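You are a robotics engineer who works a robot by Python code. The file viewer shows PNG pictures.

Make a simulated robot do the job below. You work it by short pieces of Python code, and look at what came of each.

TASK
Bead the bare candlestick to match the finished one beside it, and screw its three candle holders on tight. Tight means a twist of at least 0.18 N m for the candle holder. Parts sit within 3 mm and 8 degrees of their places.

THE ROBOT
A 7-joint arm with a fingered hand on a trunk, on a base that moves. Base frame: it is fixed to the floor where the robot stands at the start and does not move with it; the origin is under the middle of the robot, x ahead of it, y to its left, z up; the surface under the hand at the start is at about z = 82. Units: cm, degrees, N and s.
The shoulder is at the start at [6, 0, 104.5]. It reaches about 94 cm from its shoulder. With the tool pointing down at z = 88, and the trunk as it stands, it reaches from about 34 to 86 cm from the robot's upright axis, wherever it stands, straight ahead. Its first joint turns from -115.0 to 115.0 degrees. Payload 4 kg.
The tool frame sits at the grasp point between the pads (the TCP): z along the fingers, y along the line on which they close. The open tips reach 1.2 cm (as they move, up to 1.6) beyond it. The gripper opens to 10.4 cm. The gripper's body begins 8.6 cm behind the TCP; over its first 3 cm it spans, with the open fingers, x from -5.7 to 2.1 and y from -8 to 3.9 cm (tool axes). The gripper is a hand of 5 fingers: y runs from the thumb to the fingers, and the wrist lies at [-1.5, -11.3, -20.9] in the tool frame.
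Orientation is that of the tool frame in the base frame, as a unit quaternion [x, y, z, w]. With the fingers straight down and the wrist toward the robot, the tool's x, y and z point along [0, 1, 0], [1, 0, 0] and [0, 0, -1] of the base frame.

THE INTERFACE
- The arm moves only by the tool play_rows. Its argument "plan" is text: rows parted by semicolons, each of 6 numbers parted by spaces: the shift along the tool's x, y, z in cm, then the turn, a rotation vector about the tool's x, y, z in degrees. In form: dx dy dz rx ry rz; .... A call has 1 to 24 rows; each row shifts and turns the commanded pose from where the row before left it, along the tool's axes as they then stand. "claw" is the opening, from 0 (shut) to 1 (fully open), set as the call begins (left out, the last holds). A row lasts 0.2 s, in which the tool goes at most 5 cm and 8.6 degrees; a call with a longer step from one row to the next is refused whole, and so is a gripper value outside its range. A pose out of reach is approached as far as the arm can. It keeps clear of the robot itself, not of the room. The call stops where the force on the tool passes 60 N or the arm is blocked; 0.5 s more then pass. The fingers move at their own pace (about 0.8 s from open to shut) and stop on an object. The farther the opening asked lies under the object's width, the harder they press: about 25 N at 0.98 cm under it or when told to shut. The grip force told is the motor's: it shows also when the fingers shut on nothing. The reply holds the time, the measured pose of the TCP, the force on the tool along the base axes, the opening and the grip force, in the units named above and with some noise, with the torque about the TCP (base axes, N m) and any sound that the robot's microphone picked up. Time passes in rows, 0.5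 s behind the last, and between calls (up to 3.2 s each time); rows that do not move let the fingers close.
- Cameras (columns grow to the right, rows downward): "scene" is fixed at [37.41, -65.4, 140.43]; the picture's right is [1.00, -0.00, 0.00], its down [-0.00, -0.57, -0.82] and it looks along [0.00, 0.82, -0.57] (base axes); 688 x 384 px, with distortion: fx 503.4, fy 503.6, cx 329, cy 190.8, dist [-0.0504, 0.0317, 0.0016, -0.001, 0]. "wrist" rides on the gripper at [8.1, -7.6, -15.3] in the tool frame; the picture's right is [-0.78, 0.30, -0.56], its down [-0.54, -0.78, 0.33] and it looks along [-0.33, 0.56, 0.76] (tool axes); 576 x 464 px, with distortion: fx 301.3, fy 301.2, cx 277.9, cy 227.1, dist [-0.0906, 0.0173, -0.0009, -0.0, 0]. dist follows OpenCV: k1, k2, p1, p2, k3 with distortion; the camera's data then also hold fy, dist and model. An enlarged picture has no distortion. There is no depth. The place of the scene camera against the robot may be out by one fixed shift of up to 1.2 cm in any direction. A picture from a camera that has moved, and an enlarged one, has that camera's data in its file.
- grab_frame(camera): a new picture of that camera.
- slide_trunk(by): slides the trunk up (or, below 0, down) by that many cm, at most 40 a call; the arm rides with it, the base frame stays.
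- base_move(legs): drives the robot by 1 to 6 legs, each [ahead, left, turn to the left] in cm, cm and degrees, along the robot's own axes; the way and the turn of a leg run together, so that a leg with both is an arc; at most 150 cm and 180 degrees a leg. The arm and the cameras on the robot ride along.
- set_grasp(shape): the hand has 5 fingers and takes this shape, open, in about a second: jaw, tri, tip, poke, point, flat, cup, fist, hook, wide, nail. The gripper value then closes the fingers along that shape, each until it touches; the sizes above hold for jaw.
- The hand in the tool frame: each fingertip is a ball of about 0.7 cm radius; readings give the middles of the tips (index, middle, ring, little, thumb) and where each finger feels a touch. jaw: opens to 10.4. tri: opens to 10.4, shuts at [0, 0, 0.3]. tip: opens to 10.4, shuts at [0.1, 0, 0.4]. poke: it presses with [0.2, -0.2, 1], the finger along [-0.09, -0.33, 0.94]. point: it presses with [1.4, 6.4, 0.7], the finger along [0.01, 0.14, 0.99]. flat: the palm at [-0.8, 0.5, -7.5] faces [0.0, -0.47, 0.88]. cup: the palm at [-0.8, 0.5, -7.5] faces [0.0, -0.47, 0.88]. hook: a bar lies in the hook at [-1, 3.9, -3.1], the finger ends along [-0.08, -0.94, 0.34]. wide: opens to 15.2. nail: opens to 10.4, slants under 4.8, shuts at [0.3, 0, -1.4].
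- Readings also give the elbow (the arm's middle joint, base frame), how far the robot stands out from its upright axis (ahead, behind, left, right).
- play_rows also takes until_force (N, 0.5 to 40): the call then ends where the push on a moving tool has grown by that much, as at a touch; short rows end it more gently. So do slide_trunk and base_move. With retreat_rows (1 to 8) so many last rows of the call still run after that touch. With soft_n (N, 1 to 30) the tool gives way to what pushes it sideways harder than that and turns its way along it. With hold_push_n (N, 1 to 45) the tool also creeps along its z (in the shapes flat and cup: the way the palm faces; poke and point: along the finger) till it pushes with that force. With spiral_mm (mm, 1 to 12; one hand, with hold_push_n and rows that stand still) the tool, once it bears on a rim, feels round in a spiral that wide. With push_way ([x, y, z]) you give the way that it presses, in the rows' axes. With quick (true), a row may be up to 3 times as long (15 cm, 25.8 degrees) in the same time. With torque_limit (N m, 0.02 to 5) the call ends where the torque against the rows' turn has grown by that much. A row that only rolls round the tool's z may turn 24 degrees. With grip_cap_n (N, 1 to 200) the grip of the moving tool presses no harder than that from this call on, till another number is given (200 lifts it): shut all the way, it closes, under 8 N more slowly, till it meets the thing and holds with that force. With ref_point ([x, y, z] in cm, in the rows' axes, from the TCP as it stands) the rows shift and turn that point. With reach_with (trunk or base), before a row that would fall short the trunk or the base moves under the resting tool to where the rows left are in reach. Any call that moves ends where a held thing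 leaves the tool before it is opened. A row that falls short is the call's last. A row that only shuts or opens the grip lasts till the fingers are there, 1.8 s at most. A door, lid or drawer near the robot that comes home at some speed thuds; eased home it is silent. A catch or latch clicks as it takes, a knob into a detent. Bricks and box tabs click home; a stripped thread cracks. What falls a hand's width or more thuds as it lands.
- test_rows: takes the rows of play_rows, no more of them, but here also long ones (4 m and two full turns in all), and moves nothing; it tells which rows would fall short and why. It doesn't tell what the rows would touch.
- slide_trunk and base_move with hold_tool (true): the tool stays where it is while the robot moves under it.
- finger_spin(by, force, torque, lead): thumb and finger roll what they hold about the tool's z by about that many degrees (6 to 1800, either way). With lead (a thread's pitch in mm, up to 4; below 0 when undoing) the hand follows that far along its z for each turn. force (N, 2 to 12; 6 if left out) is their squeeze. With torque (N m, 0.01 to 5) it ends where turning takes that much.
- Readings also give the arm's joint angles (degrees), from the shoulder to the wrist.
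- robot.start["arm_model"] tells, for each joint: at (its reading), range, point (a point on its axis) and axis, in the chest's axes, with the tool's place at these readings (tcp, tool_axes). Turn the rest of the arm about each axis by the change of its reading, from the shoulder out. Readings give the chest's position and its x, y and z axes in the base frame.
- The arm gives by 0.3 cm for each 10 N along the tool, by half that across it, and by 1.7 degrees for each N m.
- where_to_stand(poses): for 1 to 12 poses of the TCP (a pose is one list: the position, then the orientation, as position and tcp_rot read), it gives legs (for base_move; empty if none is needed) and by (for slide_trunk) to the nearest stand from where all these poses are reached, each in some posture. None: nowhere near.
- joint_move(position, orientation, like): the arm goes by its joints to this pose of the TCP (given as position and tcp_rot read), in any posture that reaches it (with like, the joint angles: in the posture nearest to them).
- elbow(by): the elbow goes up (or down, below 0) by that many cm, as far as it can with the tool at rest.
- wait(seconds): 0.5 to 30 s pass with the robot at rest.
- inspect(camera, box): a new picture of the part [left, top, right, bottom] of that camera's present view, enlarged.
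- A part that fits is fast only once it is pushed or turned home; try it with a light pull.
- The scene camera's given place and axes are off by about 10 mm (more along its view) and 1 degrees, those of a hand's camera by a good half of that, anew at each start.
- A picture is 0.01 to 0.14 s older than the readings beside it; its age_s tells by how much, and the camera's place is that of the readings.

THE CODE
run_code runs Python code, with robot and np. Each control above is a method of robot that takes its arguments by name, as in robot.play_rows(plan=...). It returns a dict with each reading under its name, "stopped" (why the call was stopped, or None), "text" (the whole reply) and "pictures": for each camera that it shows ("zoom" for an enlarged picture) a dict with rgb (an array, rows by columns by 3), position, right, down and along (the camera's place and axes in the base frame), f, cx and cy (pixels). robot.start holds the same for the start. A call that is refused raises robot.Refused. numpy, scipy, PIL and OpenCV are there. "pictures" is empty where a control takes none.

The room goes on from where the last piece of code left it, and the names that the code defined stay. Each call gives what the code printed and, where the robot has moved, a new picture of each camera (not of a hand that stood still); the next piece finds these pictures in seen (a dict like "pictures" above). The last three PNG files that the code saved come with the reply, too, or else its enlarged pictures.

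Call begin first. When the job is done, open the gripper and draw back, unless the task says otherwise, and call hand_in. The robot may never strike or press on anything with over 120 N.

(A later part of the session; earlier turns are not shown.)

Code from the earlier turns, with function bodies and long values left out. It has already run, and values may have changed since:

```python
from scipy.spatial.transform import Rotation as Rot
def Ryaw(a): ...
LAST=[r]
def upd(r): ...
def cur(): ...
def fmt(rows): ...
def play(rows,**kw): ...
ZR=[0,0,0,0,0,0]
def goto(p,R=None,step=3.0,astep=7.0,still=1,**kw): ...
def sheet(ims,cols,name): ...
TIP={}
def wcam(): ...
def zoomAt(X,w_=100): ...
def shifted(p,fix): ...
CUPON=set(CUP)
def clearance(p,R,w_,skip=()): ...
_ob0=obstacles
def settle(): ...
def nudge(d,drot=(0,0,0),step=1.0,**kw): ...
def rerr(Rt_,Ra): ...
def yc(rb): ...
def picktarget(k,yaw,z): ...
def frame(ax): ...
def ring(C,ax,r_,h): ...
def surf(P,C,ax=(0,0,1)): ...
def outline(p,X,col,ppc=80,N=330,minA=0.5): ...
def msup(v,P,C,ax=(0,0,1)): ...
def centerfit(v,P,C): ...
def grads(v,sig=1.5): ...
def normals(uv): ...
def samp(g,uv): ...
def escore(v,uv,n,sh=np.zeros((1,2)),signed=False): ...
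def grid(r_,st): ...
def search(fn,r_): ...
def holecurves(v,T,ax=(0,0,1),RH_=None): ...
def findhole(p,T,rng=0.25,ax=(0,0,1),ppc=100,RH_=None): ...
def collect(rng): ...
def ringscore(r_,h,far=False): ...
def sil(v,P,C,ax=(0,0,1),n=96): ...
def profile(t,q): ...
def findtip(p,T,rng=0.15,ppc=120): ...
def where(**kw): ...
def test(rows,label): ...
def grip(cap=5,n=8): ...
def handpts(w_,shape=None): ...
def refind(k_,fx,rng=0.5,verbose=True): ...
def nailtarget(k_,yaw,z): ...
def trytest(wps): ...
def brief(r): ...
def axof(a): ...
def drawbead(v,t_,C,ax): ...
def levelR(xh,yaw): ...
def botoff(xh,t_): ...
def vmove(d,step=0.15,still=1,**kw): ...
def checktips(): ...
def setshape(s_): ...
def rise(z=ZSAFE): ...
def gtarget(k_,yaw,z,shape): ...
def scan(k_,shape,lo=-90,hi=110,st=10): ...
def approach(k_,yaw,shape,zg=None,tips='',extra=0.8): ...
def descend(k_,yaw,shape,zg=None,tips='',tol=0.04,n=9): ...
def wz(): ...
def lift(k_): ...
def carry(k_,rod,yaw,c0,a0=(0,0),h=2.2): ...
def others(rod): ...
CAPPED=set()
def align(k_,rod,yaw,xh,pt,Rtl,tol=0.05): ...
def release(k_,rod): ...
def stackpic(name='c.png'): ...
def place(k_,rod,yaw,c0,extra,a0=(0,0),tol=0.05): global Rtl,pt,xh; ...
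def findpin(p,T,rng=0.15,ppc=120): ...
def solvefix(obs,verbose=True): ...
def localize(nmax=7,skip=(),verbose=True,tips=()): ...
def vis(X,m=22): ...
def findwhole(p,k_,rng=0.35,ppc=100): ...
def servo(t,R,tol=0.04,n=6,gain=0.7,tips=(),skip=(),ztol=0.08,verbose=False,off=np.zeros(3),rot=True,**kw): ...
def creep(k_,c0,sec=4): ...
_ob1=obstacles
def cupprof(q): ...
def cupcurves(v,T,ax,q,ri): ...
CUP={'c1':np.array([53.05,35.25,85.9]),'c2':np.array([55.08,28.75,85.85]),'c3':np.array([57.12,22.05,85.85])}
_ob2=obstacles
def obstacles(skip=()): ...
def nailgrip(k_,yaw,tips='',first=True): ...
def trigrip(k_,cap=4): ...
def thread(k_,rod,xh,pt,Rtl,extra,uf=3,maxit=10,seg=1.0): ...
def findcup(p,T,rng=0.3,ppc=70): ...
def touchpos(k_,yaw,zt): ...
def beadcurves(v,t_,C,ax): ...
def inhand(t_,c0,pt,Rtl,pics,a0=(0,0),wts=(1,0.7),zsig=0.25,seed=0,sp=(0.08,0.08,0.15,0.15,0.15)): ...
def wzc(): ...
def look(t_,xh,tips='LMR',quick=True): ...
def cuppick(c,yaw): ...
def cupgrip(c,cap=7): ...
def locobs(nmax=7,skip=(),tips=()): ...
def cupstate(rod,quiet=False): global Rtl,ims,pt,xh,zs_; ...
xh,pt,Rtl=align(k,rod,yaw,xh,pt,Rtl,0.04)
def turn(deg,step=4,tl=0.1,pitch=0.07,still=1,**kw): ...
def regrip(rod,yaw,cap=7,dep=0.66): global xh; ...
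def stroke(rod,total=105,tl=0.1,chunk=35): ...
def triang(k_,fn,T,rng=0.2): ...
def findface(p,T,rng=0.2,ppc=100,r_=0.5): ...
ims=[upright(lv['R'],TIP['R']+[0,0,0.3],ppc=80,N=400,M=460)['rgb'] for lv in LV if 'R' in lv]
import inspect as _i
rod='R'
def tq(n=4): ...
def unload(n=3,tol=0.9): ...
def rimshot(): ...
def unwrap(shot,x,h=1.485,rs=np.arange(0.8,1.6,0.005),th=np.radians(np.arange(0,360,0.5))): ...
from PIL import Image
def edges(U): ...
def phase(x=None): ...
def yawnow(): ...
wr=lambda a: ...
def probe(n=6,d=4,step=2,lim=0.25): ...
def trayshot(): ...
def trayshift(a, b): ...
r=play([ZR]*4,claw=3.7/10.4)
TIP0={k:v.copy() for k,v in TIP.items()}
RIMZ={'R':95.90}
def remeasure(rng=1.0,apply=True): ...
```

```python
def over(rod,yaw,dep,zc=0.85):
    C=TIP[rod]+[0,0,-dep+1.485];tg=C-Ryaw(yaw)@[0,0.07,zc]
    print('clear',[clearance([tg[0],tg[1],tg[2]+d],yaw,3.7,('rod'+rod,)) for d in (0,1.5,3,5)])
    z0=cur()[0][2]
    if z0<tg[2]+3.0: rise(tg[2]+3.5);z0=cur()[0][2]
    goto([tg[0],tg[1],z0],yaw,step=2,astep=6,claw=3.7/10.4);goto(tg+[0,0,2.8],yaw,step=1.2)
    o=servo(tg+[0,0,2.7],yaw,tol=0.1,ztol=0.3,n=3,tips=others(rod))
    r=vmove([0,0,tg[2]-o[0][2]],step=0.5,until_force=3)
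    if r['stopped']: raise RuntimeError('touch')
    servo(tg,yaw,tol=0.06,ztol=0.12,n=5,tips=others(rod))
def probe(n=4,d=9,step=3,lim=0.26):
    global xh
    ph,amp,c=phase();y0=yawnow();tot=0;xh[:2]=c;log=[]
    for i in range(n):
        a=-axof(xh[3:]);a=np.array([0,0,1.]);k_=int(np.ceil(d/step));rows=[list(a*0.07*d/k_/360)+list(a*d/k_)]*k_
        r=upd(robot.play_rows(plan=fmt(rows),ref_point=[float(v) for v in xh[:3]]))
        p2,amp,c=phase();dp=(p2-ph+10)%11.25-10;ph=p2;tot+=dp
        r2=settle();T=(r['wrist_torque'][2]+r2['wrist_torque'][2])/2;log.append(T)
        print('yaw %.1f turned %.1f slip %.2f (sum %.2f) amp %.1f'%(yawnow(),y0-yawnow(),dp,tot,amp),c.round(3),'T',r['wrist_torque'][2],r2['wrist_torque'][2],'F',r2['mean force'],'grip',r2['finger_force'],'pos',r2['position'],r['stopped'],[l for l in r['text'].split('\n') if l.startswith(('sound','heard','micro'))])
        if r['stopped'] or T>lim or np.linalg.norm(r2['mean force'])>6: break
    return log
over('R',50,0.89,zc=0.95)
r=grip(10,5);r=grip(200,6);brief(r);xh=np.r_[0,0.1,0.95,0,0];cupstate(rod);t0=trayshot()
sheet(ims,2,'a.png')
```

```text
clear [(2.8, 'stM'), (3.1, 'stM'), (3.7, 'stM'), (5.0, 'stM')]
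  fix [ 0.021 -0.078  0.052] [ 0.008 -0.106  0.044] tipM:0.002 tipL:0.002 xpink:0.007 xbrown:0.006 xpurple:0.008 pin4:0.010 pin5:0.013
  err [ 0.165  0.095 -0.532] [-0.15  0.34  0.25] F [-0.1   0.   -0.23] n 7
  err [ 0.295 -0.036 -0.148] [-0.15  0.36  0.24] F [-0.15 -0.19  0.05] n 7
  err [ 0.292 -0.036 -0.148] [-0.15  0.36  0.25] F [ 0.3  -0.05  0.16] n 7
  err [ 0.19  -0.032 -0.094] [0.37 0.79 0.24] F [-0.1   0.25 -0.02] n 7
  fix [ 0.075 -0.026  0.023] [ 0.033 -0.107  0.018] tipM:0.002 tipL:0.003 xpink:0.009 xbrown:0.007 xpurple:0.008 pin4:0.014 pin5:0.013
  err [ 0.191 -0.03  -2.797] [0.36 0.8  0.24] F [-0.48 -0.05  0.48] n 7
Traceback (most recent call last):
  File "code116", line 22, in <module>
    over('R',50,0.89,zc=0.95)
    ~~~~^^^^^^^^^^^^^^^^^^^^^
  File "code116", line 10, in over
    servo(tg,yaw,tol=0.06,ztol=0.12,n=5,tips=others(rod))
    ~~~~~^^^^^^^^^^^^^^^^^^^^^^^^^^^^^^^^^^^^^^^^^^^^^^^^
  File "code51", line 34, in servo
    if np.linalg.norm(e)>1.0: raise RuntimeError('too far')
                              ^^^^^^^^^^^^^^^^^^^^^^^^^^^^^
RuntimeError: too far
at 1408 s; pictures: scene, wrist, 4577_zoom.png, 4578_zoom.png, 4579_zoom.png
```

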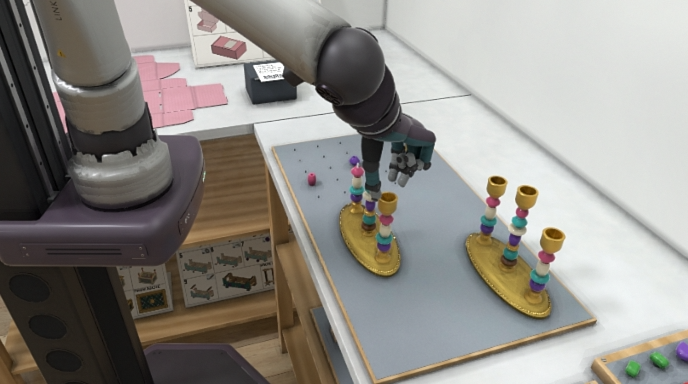

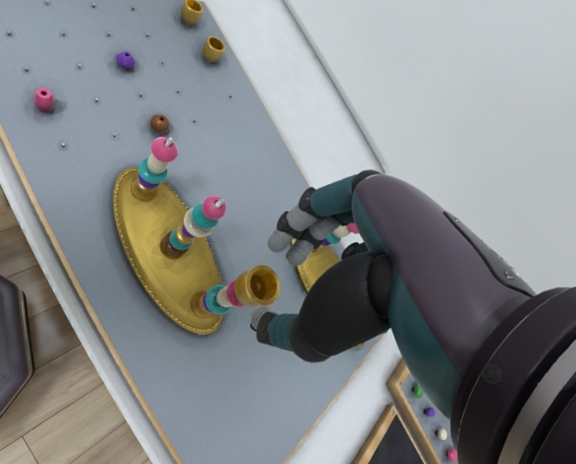

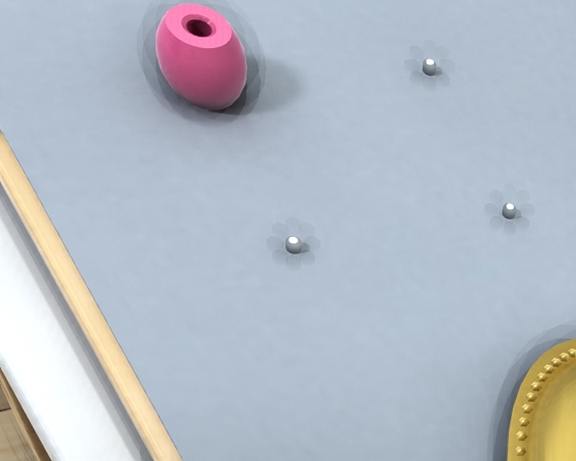

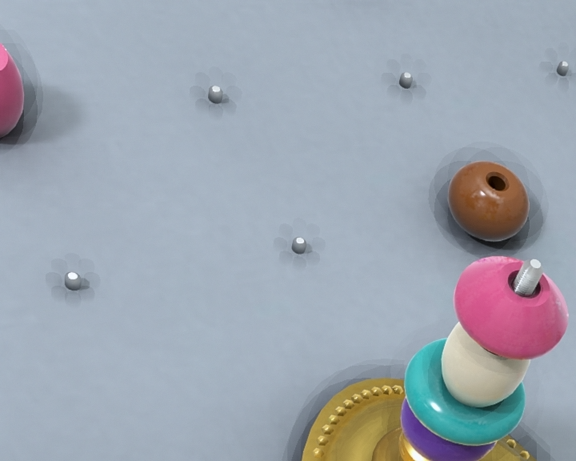

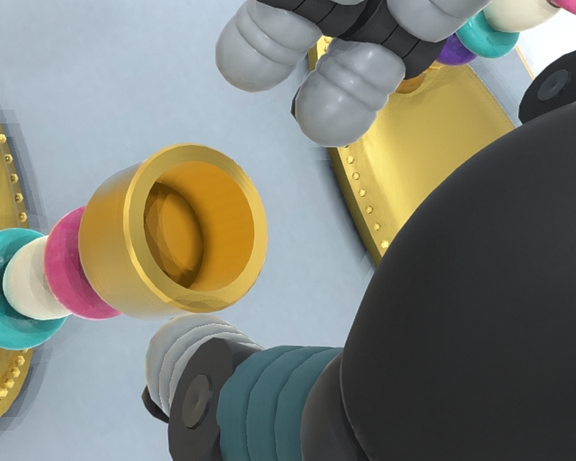

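```python
r=settle();print(r['text'])
print(robot.test_rows(plan='0 0 1 0 0 0;0 0 1 0 0 0;0 0 0.8 0 0 0')['text'])
print([(j['at'],j['range']) for j in robot.start['arm_model']['joints']] if 'joints' in robot.start['arm_model'] else robot.start['arm_model'])
```

```text
clock: 1408.3
position: [45.55, -5.95, 98.23]
tcp_rot: [0.344, 0.939, -0.001, 0.007]
force: [-1.0, -0.3, -0.5]
mean force: [-0.09, 0.01, 0.04]
wrist_torque: [-0.02, 0.0, 0.0]
width: 3.87
finger_force: 0.1
shape: tri
fingertips: [[0.89, 2.6, 0.44], [-0.86, 2.51, 0.34], [-2.49, -0.7, -5.67], [-3.63, -0.8, -6.15], [0.04, -2.54, 0.34]]
joint angles: [-112.0, -17.8, -130.0, 112.0, 29.7, 46.3, -90.0]
elbow: [9.81, -10.2, 137.89]
trunk travel left (down, up): [-62.7, 36.3]
robot x, y, heading: [0.33, -0.21, 0.1]
stands out: [51.7, 27.6, 27.6, 27.6]
chest position: [0.01, -0.13, 104.78]
chest axes: [[1.0, 0.0, -0.0009], [0.0, 1.0, -0.0001], [0.0009, 0.0001, 1.0]]
would fall short: row 1, 2, 3 (row 1: joint 1, 2 at its end (1 is at the shoulder); short by 0.7 cm and 0.0 degrees; another posture of the arm reaches the last pose; with reach_with the robot looks for a place from which the rows are in reach)
fingertips at the last pose, as now bent (base frame): [[46.5, -3.3, 95.0], [47.9, -4.5, 95.1], [46.9, -7.9, 101.1], [47.8, -8.8, 101.7], [43.9, -7.8, 95.1]]
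{'at': [2.67, -6.75, -1.84, 102.86, 3.47, 47.03, -6.1], 'range': [[-112.0, 112.0], [-18.0, 155.0], [-147.0, 147.0], [2.0, 152.0], [-164.0, 164.0], [-115.0, 115.0], [-172.0, 172.0]], 'point': [[5.94, -0.06, -9.99], [5.93, -0.06, 0.01], [4.7, -0.01, 10.44], [1.8, 0.11, 34.77], [12.91, -0.76, 33.58], [36.5, -2.61, 31.06], [40.72, -2.6, 25.47]], 'axis': [[0.0006, 0.0006, -1.0], [0.0466, 0.9989, 0.0006], [-0.118, 0.0049, 0.993], [0.0785, 0.9969, 0.0044], [0.9913, -0.0776, -0.106], [0.0847, 0.9943, 0.0645], [0.6023, 0.0005, -0.7982]], 'slides': [False, False, False, False, False, False, False], 'tcp': [47.86, -1.09, 10.15], 'tool_axes': [[-0.0001, 1.0, 0.0005], [1.0, 0.0001, 0.0006], [0.0006, 0.0005, -1.0]]}
at 1408 s; pictures: scene, wrist
```

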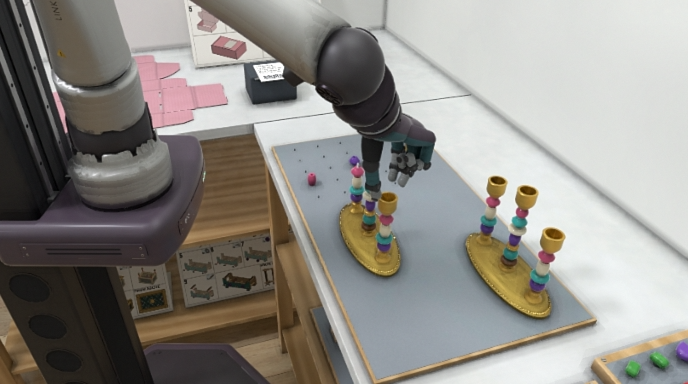

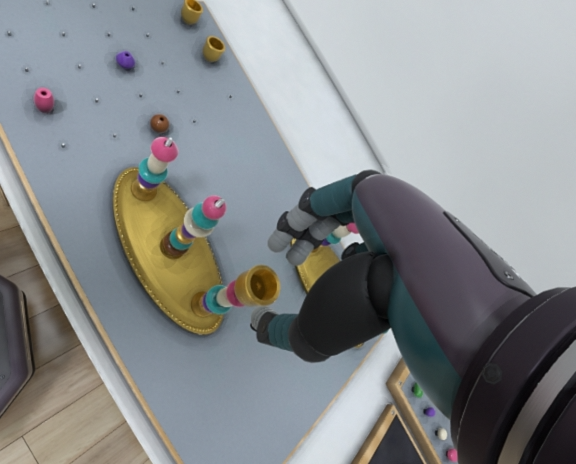

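```python
r=upd(robot.slide_trunk(by=12));print(r['position'],r['joint angles'] if 'joint angles' in r else r.keys(),r['stopped'])
print(trytest([([45.5,-3,113],30)]))
```

```text
[45.45, -5.84, 110.22] [-112.2, -17.7, -130.4, 112.1, 30.0, 46.3, -90.3] None
every row is in reach
fingertips at the last pose, as now bent (base frame): [[47.4, -0.9, 112.6], [48.2, -2.5, 112.6], [46.3, -5.5, 118.6], [46.8, -6.6, 119.2], [43.4, -4.3, 112.7]]
at 1410 s; pictures: scene, wrist
```

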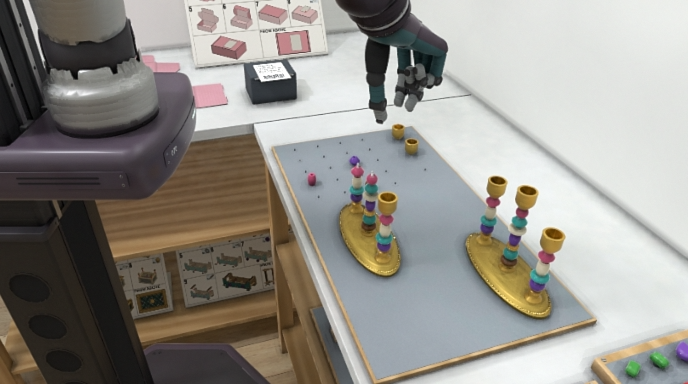

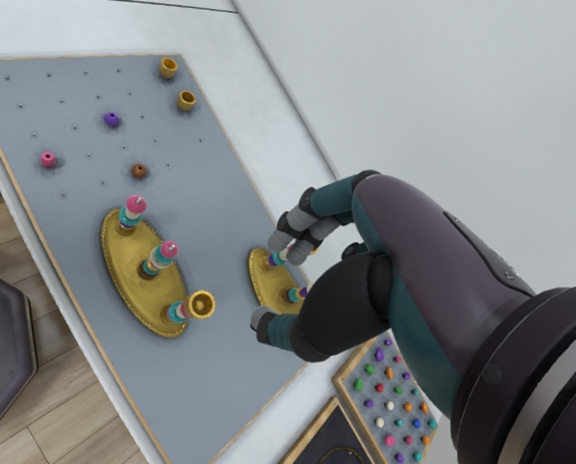

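```python
r=goto([45.5,-3,116],30,step=2,astep=5);print(r['position'],r['joint angles'],r['stopped'])
q=Rot.from_matrix(Ryaw(30)).as_quat()
try:
    r=upd(robot.joint_move(position=[45.5,-3,116],orientation=[float(v) for v in q],like=[13.8,12,-11.9,110,45,43.2,-85]))
    print(r['text'])
except robot.Refused as e: print('refused',e)
```

```text
[45.58, -2.88, 115.93] [-98.9, -0.7, -116.7, 114.6, 38.2, 45.1, -70.6] None
clock: 1415.7
position: [45.52, -3.0, 116.04]
tcp_rot: [0.501, 0.866, -0.001, 0.001]
force: [-0.2, 0.1, -1.0]
wrist_torque: [-0.02, 0.02, 0.02]
width: 3.87
finger_force: 0.0
shape: tri
fingertips: [[0.89, 2.6, 0.44], [-0.86, 2.51, 0.34], [-2.49, -0.7, -5.67], [-3.63, -0.8, -6.15], [0.04, -2.54, 0.34]]
joint angles: [-44.1, 0.3, -62.5, 114.6, 39.2, 45.8, -71.4]
elbow: [6.11, 0.07, 151.44]
trunk travel left (down, up): [-74.7, 24.3]
robot x, y, heading: [0.33, -0.21, 0.1]
stands out: [51.7, 27.6, 27.6, 27.6]
chest position: [0.06, 0.03, 116.55]
chest axes: [[1.0, 0.0, -0.0007], [0.0, 1.0, -0.0005], [0.0007, 0.0005, 1.0]]
at 1416 s; pictures: scene, wrist
```

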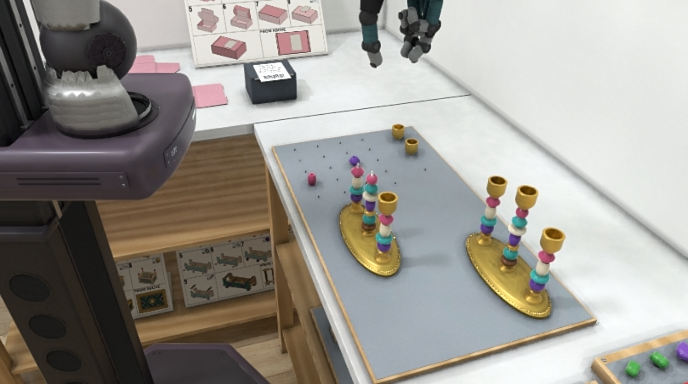

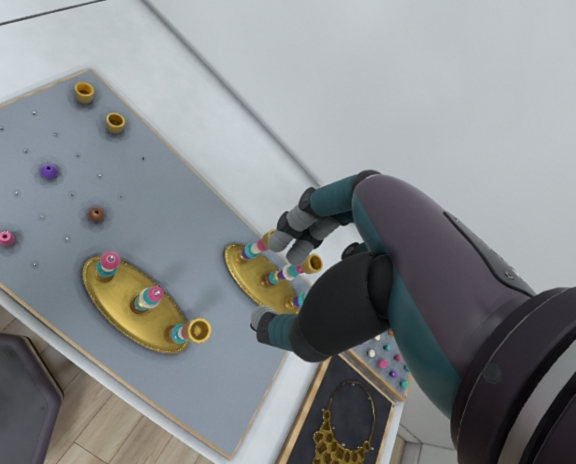

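```python
r=upd(robot.joint_move(position=[45.5,-3,107],orientation=[float(v) for v in q],like=[10,15,-10,118,50,35,-85]));print(r['position'],r['joint angles'],r['elbow'],r['stopped'])
r=goto([45.5,-3,103],30,step=2);print(r['position'],r['joint angles'])
for y_ in (50,0,-30,-55,0,50):
    r=goto([45.5,-3,103],y_,astep=6);print(y_,r['position'],r['joint angles'],r['stopped'],r['chest position'])
```

```text
[45.53, -2.97, 107.05] [8.6, 9.6, -10.5, 122.0, 55.9, 35.3, -92.0] [12.03, -0.8, 151.26] None
[45.48, -2.95, 102.84] [14.3, 15.1, -4.4, 124.3, 65.7, 30.9, -103.8]
50 [45.41, -2.83, 103.18] [17.4, 19.4, -4.1, 117.7, 56.4, 45.0, -113.1] None [0.1, 0.01, 116.6]
0 [45.59, -3.15, 102.87] [6.6, 10.7, -3.2, 130.3, 71.8, 6.8, -78.9] None [0.06, 0.02, 116.6]
-30 [45.51, -3.08, 103.09] [-66.0, 28.6, -73.3, 129.5, 44.1, 11.5, -8.3] None [0.07, 0.09, 116.55]
-55 [45.47, -2.95, 102.98] [-74.3, 54.1, -85.9, 124.0, 46.7, 32.4, 22.0] None [0.24, 0.09, 116.67]
0 [45.48, -3.03, 102.9] [6.9, 10.4, -2.7, 130.3, 66.4, 6.8, -73.5] None [0.16, -0.0, 116.67]
50 [45.57, -2.99, 102.95] [25.9, 19.6, 5.8, 117.4, 52.7, 42.6, -110.7] None [0.19, -0.04, 116.68]
at 1432 s; pictures: scene, wrist
```

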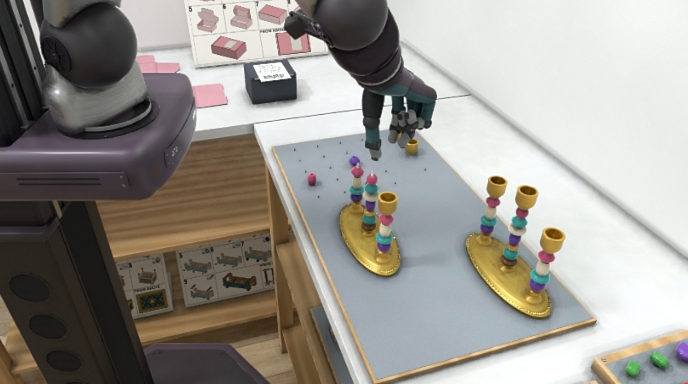

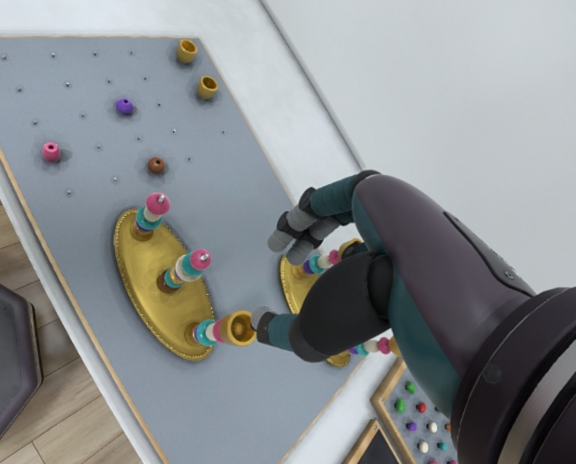

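```python
r=goto([45.5,-3,114],50,step=2.5);print(r['position'],r['joint angles'])
r=upd(robot.base_move(legs=[[-10,0,0]]));print(r['text'])
r=goto([45.5,-3,116],50,step=2.5);print(r['position'],r['joint angles'])
r=upd(robot.slide_trunk(by=-12));print(r['position'],r['joint angles'],r['stopped'])
for y_ in (50,0,-30,-55,0,50):
    r=goto([44.5,0,103],y_,astep=6);print(y_,r['position'],r['joint angles'],r['stopped'],r['chest position'])
remeasure(0.4,apply=False)
```

```text
[45.47, -3.13, 114.29] [24.5, 7.4, 3.6, 110.2, 42.1, 56.7, -92.9]
clock: 1435.5
position: [35.44, -3.11, 114.2]
tcp_rot: [0.343, 0.939, -0.001, 0.001]
force: [0.5, -0.2, -0.3]
wrist_torque: [0.01, 0.01, -0.01]
width: 3.86
finger_force: 0.1
shape: tri
fingertips: [[0.89, 2.6, 0.44], [-0.86, 2.51, 0.34], [-2.49, -0.7, -5.67], [-3.63, -0.8, -6.15], [0.04, -2.54, 0.34]]
joint angles: [24.5, 7.4, 3.6, 110.2, 42.1, 56.7, -93.0]
elbow: [0.27, -1.82, 151.25]
trunk travel left (down, up): [-74.6, 24.4]
robot x, y, heading: [-9.75, 0.1, 0.1]
stands out: [51.6, 27.6, 27.6, 27.6]
chest position: [-9.81, 0.09, 116.65]
chest axes: [[1.0, 0.0, -0.0006], [0.0, 1.0, -0.0004], [0.0006, 0.0004, 1.0]]
[45.39, -3.07, 115.88] [20.2, 20.4, 4.8, 90.6, 37.9, 58.3, -83.3]
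[45.47, -3.04, 103.91] [20.0, 20.4, 4.6, 90.4, 37.9, 58.5, -83.2] None
50 [44.65, -0.01, 103.14] [17.6, 18.5, 5.8, 94.6, 38.2, 54.6, -81.7] None [-9.76, 0.08, 104.55]
0 [44.28, 0.03, 102.81] [-4.3, 8.8, -7.8, 107.4, 7.6, 27.1, -8.8] None [-9.78, 0.09, 104.55]
-30 [44.48, -0.03, 103.05] [-24.9, 11.0, -21.0, 104.9, -28.1, 36.7, 53.8] None [-9.71, -0.02, 104.55]
-55 [44.6, -0.07, 102.97] [-32.2, 17.2, -25.0, 98.3, -32.8, 53.4, 81.4] None [-9.7, -0.01, 104.55]
0 [44.56, 0.04, 102.96] [-4.3, 9.1, -7.3, 106.7, 5.8, 27.6, -6.8] None [-9.72, -0.04, 104.55]
50 [44.32, 0.03, 102.96] [19.3, 18.5, 7.9, 95.0, 37.6, 54.0, -81.5] None [-9.7, -0.07, 104.55]
  fix [-0.02  -0.061  0.005] [ 0.047 -0.107 -0.023] xpink:0.010 xbrown:0.011 xpurple:0.006 c2:0.005 pin4:0.016 pin5:0.007 pin1:0.011
   L [42.296  6.86  93.817] moved [0.006 0.012] total [0.702 0.438] 4.33 1.74
   M [44.079  0.494 96.343] moved [0.022 0.013] total [0.556 0.392] 3.4 1.64
   R [45.84 -5.87 95.9 ] moved [0.014 0.018] total [0.386 0.349] 4.25 1.63
   rot -1.42 resid [-0.004 -0.001  0.008 -0.001 -0.004  0.002]
at 1452 s; pictures: scene, wrist, 4617_zoom.png, 4618_zoom.png, 4619_zoom.png
```

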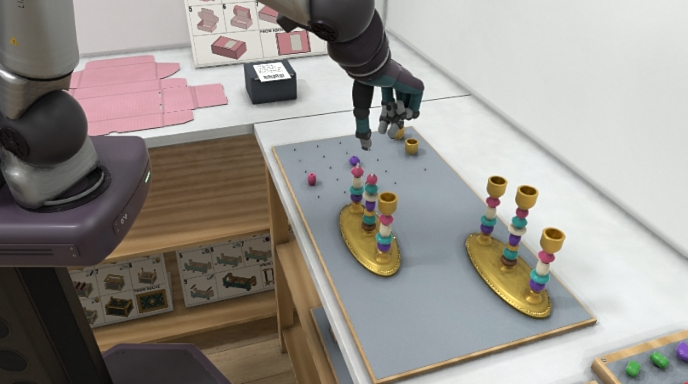

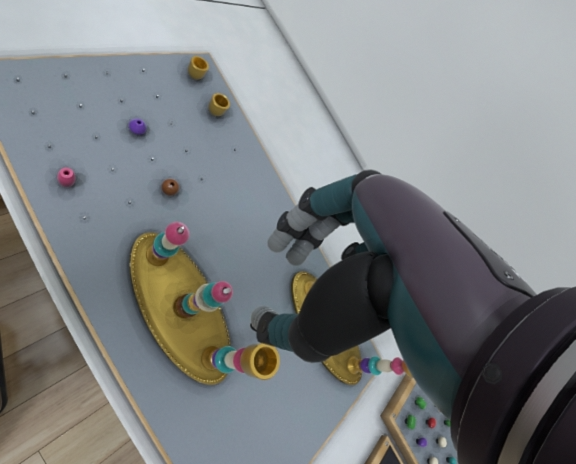

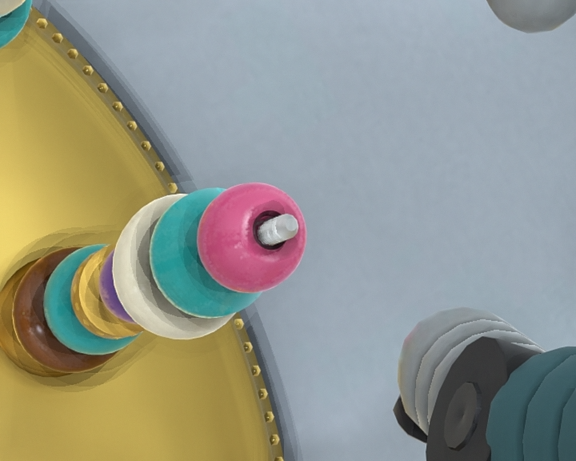

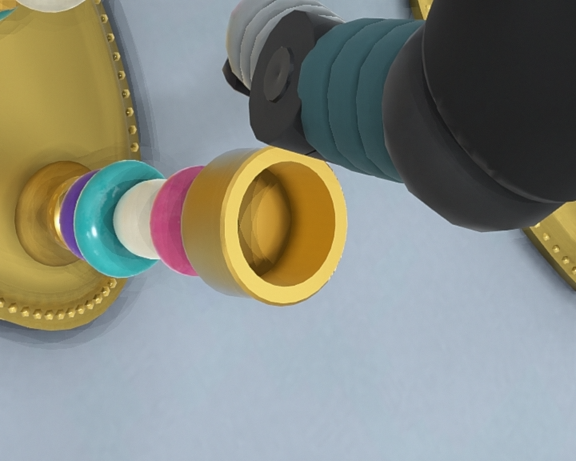

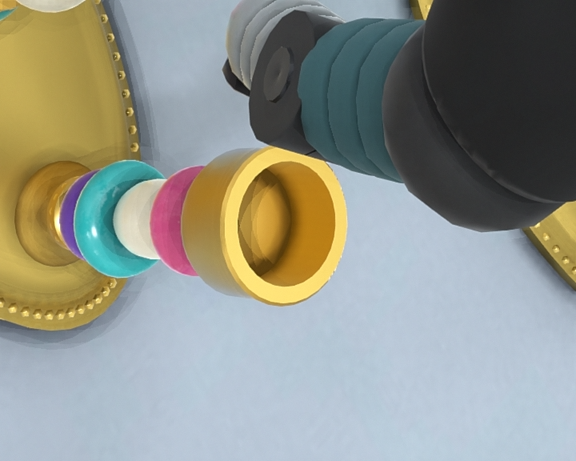

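```python
over('R',50,0.89,zc=0.95)
r=grip(10,5);r=grip(200,6);brief(r);xh=np.r_[0,0.1,0.95,0,0];cupstate(rod);t0=trayshot()
sheet(ims,2,'a.png')
```

```text
clear [(2.8, 'stM'), (3.1, 'stM'), (3.7, 'stM'), (5.0, 'stM')]
  fix [-0.049  0.093  0.039] [0.179 0.043 0.062] tipM:0.002 tipL:0.003 xpink:0.009 xbrown:0.009 xpurple:0.006 pin4:0.011 pin5:0.013
  err [-0.049 -0.062 -0.141] [-0.04 -0.19  0.07] F [-0.09  0.27 -0.12] n 7
  fix [-0.048 -0.007 -0.033] [ 0.026 -0.05  -0.013] tipM:0.003 tipL:0.002 xpink:0.008 xbrown:0.006 xpurple:0.008 pin4:0.011 pin5:0.014
  err [-0.068 -0.022 -0.029] [-0.05 -0.21  0.06] F [ 0.07  0.01 -0.31] n 7
  err [0.034 0.061 0.033] [-0.05 -0.21  0.07] F [0.15 0.36 0.05] n 7
  err [ 0.039  0.029 -0.036] [-0.04 -0.21  0.07] F [ 0.2  -0.07 -0.25] n 7
  w 1.83 f 25.5 tips [ 0.82  1.6   0.43 -0.8   1.66  0.38 -0.03 -1.88  0.15] touch [[0.75, 1.23, 0.38], [-0.6, 1.31, 0.37], None, None, [0.0, -1.29, 0.17]] F [0.28, 0.03, -0.17] None
Traceback (most recent call last):
  File "code122", line 2, in <module>
    r=grip(10,5);r=grip(200,6);brief(r);xh=np.r_[0,0.1,0.95,0,0];cupstate(rod);t0=trayshot()
                                                                 ~~~~~~~~^^^^^
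  File "code93", line 23, in cupstate
    r=settle();xh,ims,pt,Rtl,zw,zs_=look('cup',xh,tips=others(rod));B=pt+Rtl@botoff(xh,'cup')
                                    ~~~~^^^^^^^^^^^^^^^^^^^^^^^^^^^
  File "code91", line 31, in look
    fx=localize(tips=tips,verbose=False);pt,Rtl,zw=truetool(fx,wzc() if t_=='cup' else zoomW([232,232,332,312]));zs_=zoomS(pt+Rtl@xh[:3])
                                                                                                                     ~~~~~^^^^^^^^^^^^^^^
  File "code12", line 2, in zoomS
    p=corr(S['pictures']['scene'],S6); u,v=proj(p,np.array(X,float)); h=w_*384/688
           ~^^^^^^^^^^^^
IndexError: only integers, slices (`:`), ellipsis (`...`), numpy.newaxis (`None`) and integer or boolean arrays are valid indices
at 1465 s; pictures: scene, wrist, 4665_zoom.png, 4666_zoom.png, 4667_zoom.png
```

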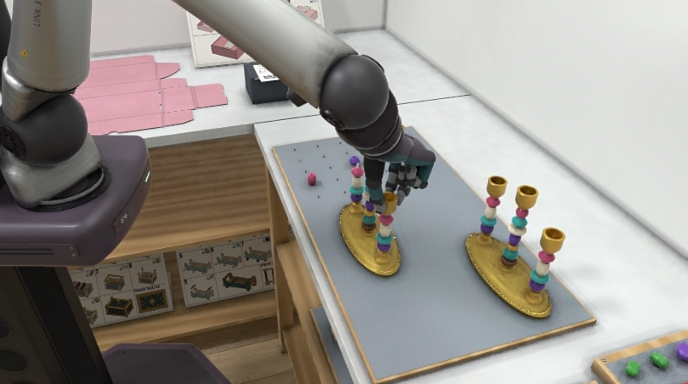

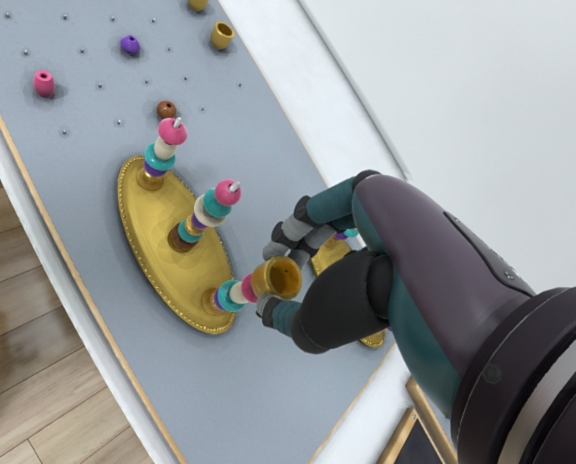

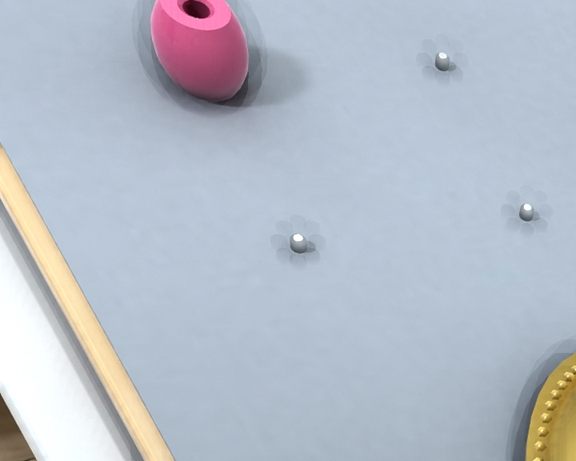

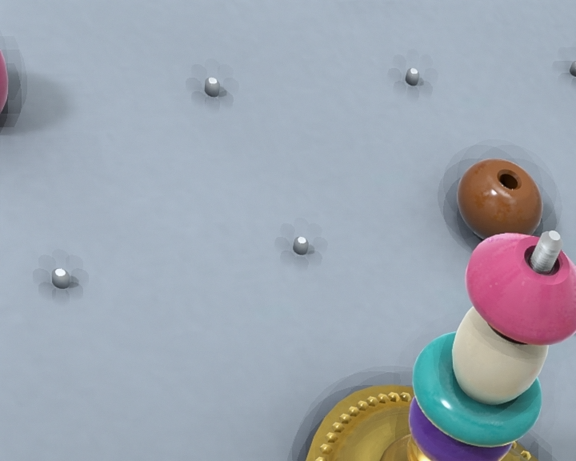

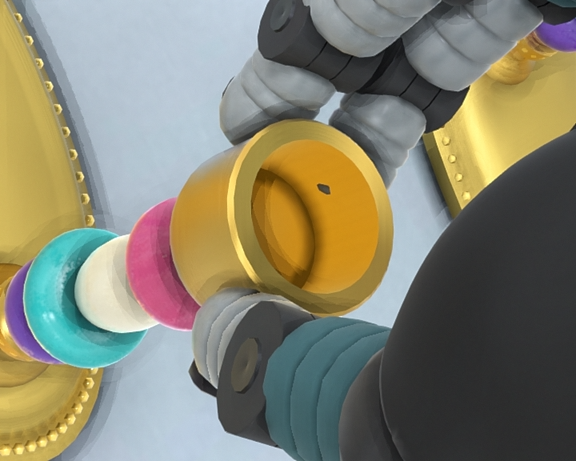

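```python
S=robot.start
import dis,types
def gl(co):
    s=set(i.argval for i in dis.get_instructions(co) if i.opname=='LOAD_GLOBAL')
    for c in co.co_consts:
        if isinstance(c,types.CodeType): s|=gl(c)
    return s
for n_,f_ in list(globals().items()):
    if isinstance(f_,types.FunctionType) and f_.__globals__ is globals():
        x_=gl(f_.__code__)&{'E','U','RS','TH','q','sp','C','d','wr','f','j','r','m','o','tg','t0','t1','s0','i1','i2','i3','done','dep','y_','i','F','Image','probe','phase','edges','unwrap','over','unload','tq'}
        if x_: print(n_,x_)
cupstate(rod);t0=trayshot()
lg=probe(5,lim=0.265);t1=trayshot();sheet([t0,t1],2,'a.png')
```

```text
save {'Image'}
pair {'Image'}
sheet {'Image'}
edges {'RS', 'TH'}
phase {'edges', 'RS', 'unwrap', 'TH'}
probe {'phase'}
  in hand: centre [-0.007  0.08   0.965] tilt deg [ 0. -0.] score 10.56
  bottom [45.822 -5.87  92.94 ] axis [ 0.1 -0.1] [7]
  depth 0.867 off [-0.004  0.018] F [0.43, -0.02, -0.09] T [0.06, -0.03, -0.05] grip 25.0 yaw 50
yaw 41.6 turned 8.3 slip -7.77 (sum -7.77) amp 8.8 [-0.144  0.076] T 0.12 0.11 F [-2.16, 0.99, 1.18] grip 25.0 pos [45.75, -5.86, 95.37] None []
yaw 32.5 turned 17.4 slip -7.42 (sum -15.19) amp 8.4 [-0.083  0.108] T 0.22 0.26 F [-1.96, 1.91, 0.36] grip 25.4 pos [45.76, -5.86, 95.51] None []
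yaw 23.4 turned 26.5 slip -6.50 (sum -21.69) amp 9.7 [0.006 0.083] T 0.22 0.23 F [-0.18, -1.6, -0.07] grip 25.0 pos [45.78, -5.91, 95.52] None []
yaw 14.7 turned 35.2 slip -0.84 (sum -22.54) amp 9.7 [-0.018  0.063] T 0.29 0.27 F [-0.17, -2.94, 0.05] grip 25.0 pos [45.78, -5.87, 95.53] None []
at 1472 s; pictures: scene, wrist, a.png
```

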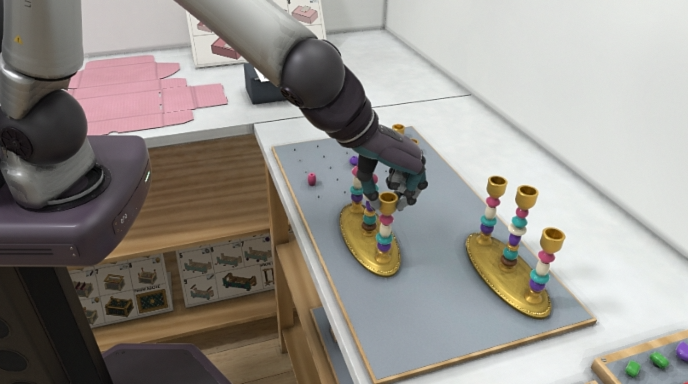

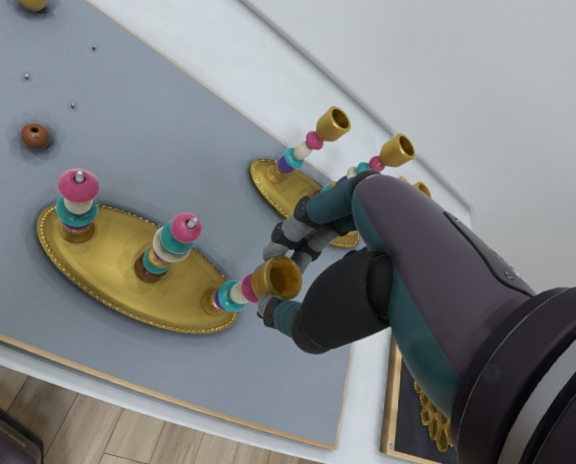

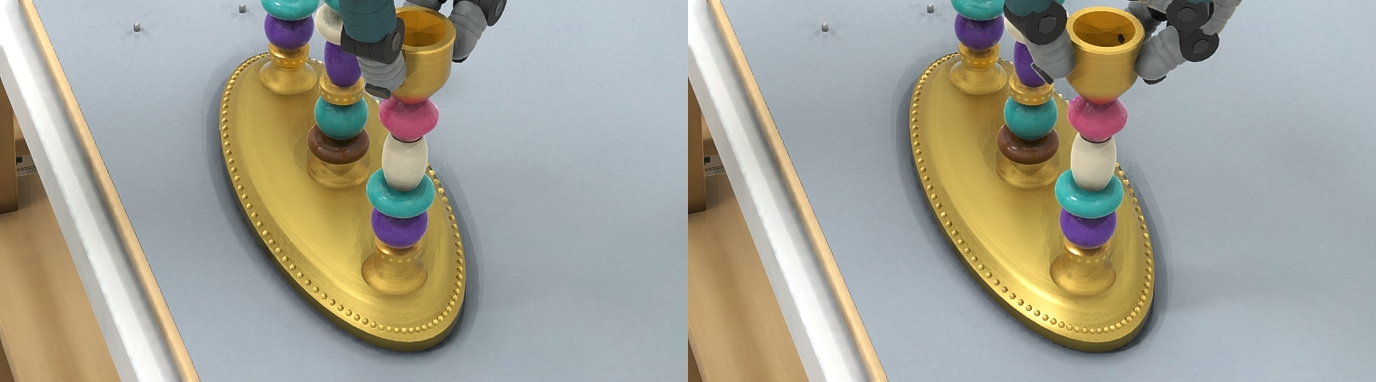

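```python
m=tq(3)
r=play([ZR]*4,claw=3.7/10.4);brief(r);rise(102.5)
goto([44.5,-1,102.5],45,step=2,astep=6)
remeasure(0.4)
for y_ in range(110,-80,-15):
    C=TIP['L']+[0,0,-0.87+1.485];tg=C-Ryaw(y_)@[0,0.07,0.9]
    print(y_,clearance(tg,y_,3.7,('rodL',)),clearance(tg,y_,2.3,('rodL',)))
```

```text
Tmean [0.007 0.017 0.263] sd 0.017 F [-0.52 -3.21 -0.2 ] grip 24.6 yaw 14.7
  w 3.78 f 0.0 tips [ 0.82  2.61  0.41 -0.9   2.57  0.37 -0.01 -2.64  0.34] touch None F [0.03, -0.93, -0.51] None
  fix [ 0.033 -0.025  0.061] [ 0.033 -0.026 -0.097] xpink:0.013 xbrown:0.008 xpurple:0.004 c2:0.004 pin4:0.016 pin5:0.009 pin1:0.008
   L [42.38   6.862 93.817] moved [0.09  0.014] total [0.786 0.44 ] 4.36 1.75
   M [44.111  0.489 96.343] moved [0.054 0.008] total [0.588 0.386] 3.45 1.65
   R [45.834 -5.881 95.9  ] moved [0.008 0.008] total [0.381 0.339] 2.87 1.33
   rot -1.81 resid [ 0.    -0.006  0.003 -0.002 -0.004  0.009]
110 (1.8, 'stM') (2.5, 'stM')
95 (1.9, 'stM') (2.5, 'stM')
80 (2.3, 'stM') (2.8, 'stM')
65 (3.0, 'stM') (3.3, 'stM')
50 (3.7, 'stM') (3.8, 'stM')
35 (3.6, 'rodM') (3.6, 'rodM')
20 (3.2, 'rodM') (3.2, 'rodM')
5 (2.4, 'rodM') (2.4, 'rodM')
-10 (2.1, 'rodM') (2.1, 'rodM')
-25 (2.3, 'stM') (2.3, 'stM')
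-40 (1.6, 'stM') (1.8, 'stM')
-55 (0.9, 'stM') (1.3, 'stM')
-70 (0.9, 'stM') (1.3, 'stM')
at 1478 s; pictures: scene, wrist, 4708_zoom.png, 4709_zoom.png, 4710_zoom.png
```

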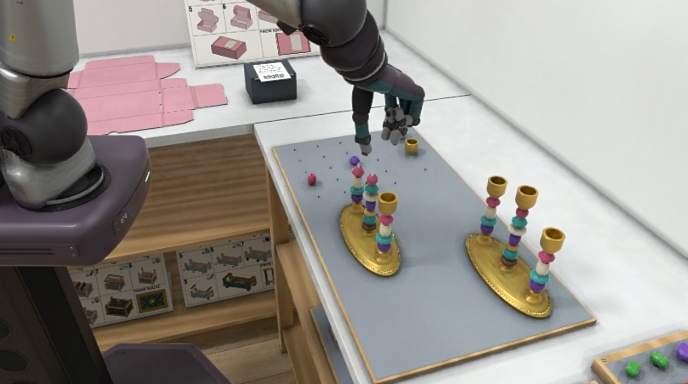

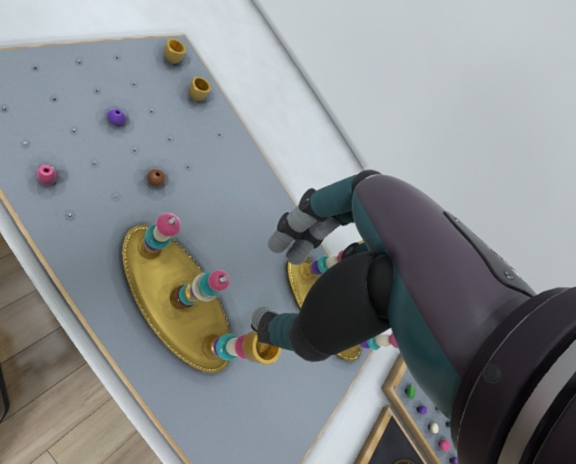

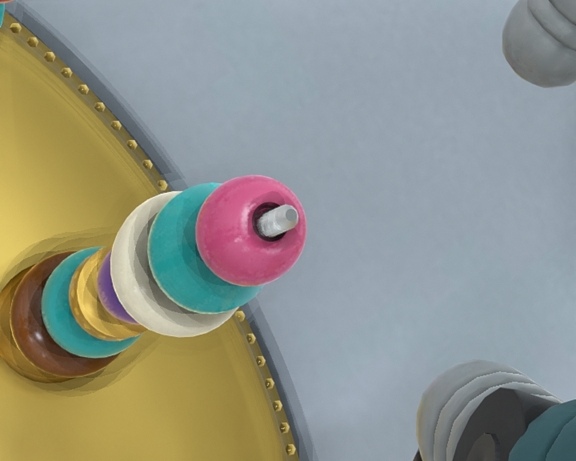

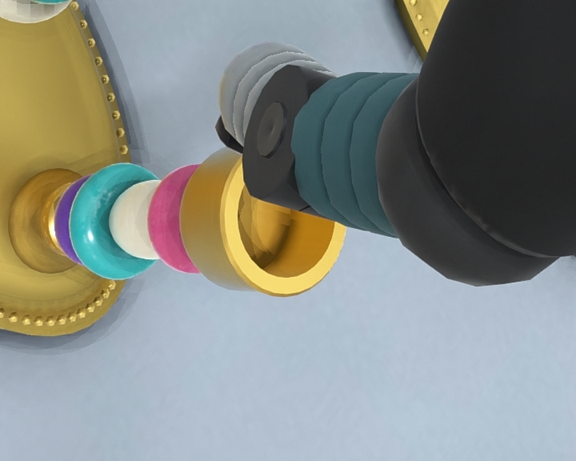

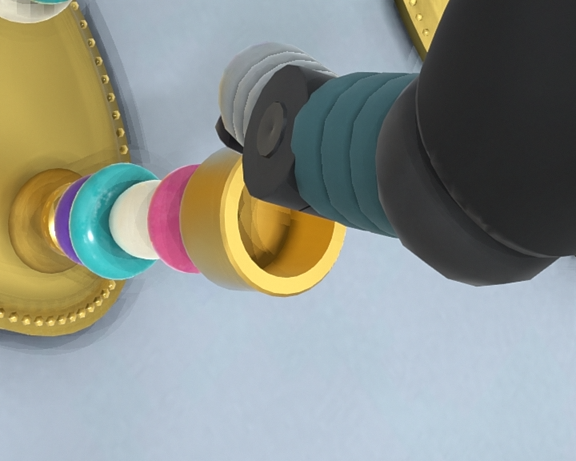

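```python
k='c2';print(CUP[k]);print(trytest([(picktarget(k,30,102.5),30),(picktarget(k,30,85.2),30)]))
o=cuppick(k,30);print(o is not None,LAST[0]['joint angles'])
Image.fromarray(wzc()['rgb']).save('a.png')
```

```text
[55.194 28.79  85.802]
every row is in reach
fingertips at the last pose, as now bent (base frame): [[56.8, 30.7, 84.8], [57.7, 29.2, 84.8], [55.6, 26.1, 90.8], [56.1, 25.0, 91.4], [52.7, 27.3, 84.9]]
clearance [(3.8, 'c1'), (3.9, 'c1'), (4.5, 'c1')]
  fix [-0.03  -0.043  0.1  ] [ 0.035  0.006 -0.136] c1:0.003 c2:0.006 pin3:0.005
  err [0.085 0.218 0.075] [ 0.07 -0.14  0.11] F [-0.29 -0.2  -0.09] n 3
  err [0.192 0.023 0.067] [-0.03 -0.15  0.06] F [-0.07 -0.07  0.  ] n 3
  err [-0.003  0.029  0.067] [ 0.06 -0.06  0.11] F [ 0.02 -0.14 -0.06] n 3
  fix [ 0.044  0.028 -0.018] [ 0.044 -0.028 -0.087] c1:0.003 c2:0.005 pin3:0.004
  err [-0.037 -0.004 -0.206] [-0.02 -0.14  0.12] F [-0.04 -0.01  0.42] n 3
  err [-0.13   0.004 -0.012] [-0.07 -0.11  0.1 ] F [-0.01 -0.65 -0.04] n 3
  err [-0.021  0.013  0.103] [-0.01 -0.1   0.1 ] F [ 0.04 -0.27 -0.5 ] n 3
True [-24.5, 49.2, -1.6, 78.3, 17.7, 16.4, -21.5]
at 1490 s; pictures: scene, wrist, a.png
```

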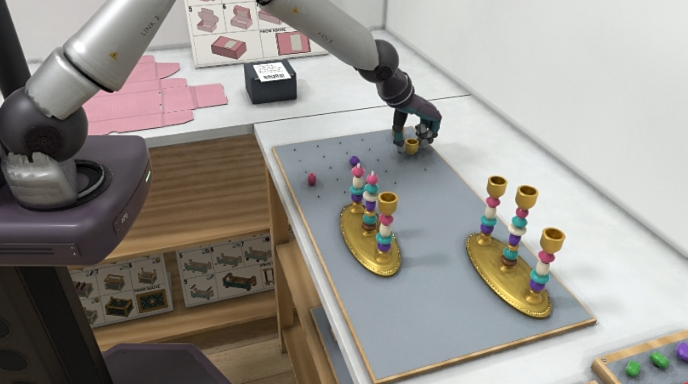

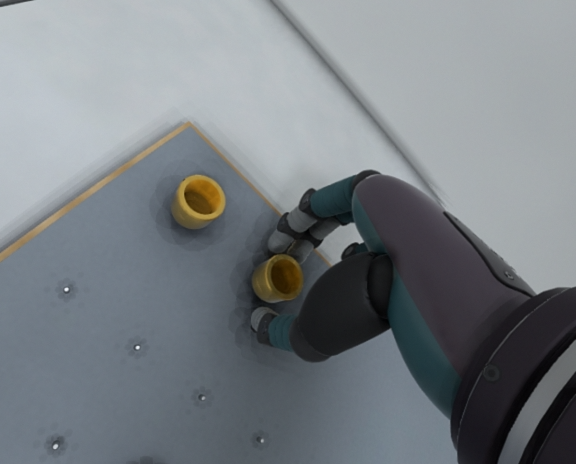

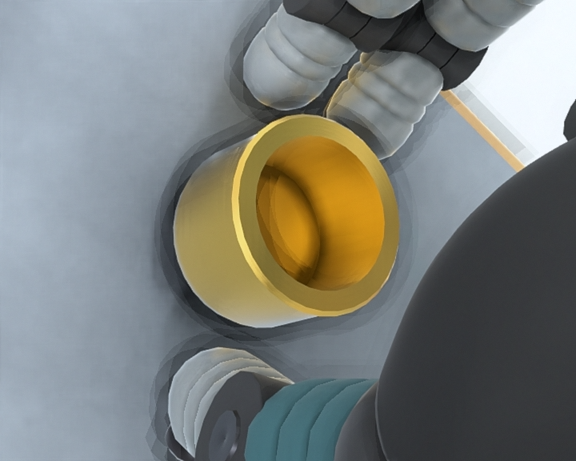

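```python
ok=cupgrip(k);print(ok)
if ok:
    CUPON.discard(k);ok=lift(k);print(ok);brief(LAST[0])
if ok:
    rod='L';xh,ims,pt,Rtl,zw,zs_=carry(k,rod,50,np.array([0,0.05,0.85]),h=4.0);sheet(ims,2,'a.png')
```

```text
w 2.19 f 7.1 tips [ 0.94  1.7   0.39 -0.9   1.59  0.38  0.   -2.    0.3 ] touch [[0.68, 1.23, 0.43], [-0.69, 1.2, 0.35], None, None, [-0.02, -1.35, 0.3]] F [0.37, 0.2, 0.04] None
  w 2.17 f 7.5 tips [ 0.94  1.7   0.39 -0.9   1.59  0.38  0.   -2.    0.3 ] touch [[0.71, 1.18, 0.41], [-0.71, 1.11, 0.39], None, None, [0.01, -1.39, 0.31]] F [-0.06, 0.27, -0.13] None
  w 2.07 f 7.4 tips [ 0.94  1.7   0.39 -0.83  1.64  0.4   0.   -2.    0.3 ] touch [[0.69, 1.15, 0.44], [-0.6, 1.17, 0.37], None, None, [0.0, -1.46, 0.29]] F [0.02, -0.11, -0.42] None
True
True
  w 2.26 f 7.0 tips [ 0.94  1.7   0.39 -0.91  1.6   0.34  0.14 -1.92  0.16] touch [[0.75, 1.23, 0.41], [-0.66, 1.08, 0.39], None, None, [0.14, -1.39, 0.19]] F [0.0, -0.3, -1.0] None
  w 2.24 f 7.0 tips [ 0.86  1.69  0.34 -0.91  1.6   0.34 -0.05 -1.92  0.29] touch [[0.77, 1.2, 0.44], [-0.73, 1.18, 0.36], None, None, [0.0, -1.37, 0.3]] F [0.08, -0.04, -0.71] None
  in hand: centre [ 0.017 -0.043  0.749] tilt deg [ 1.6 -0.7] score 10.73
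  bottom [42.351  6.721 97.812] axis [-1.6  0.6] [7]
at 1504 s; pictures: scene, wrist, b.png, a.png
```

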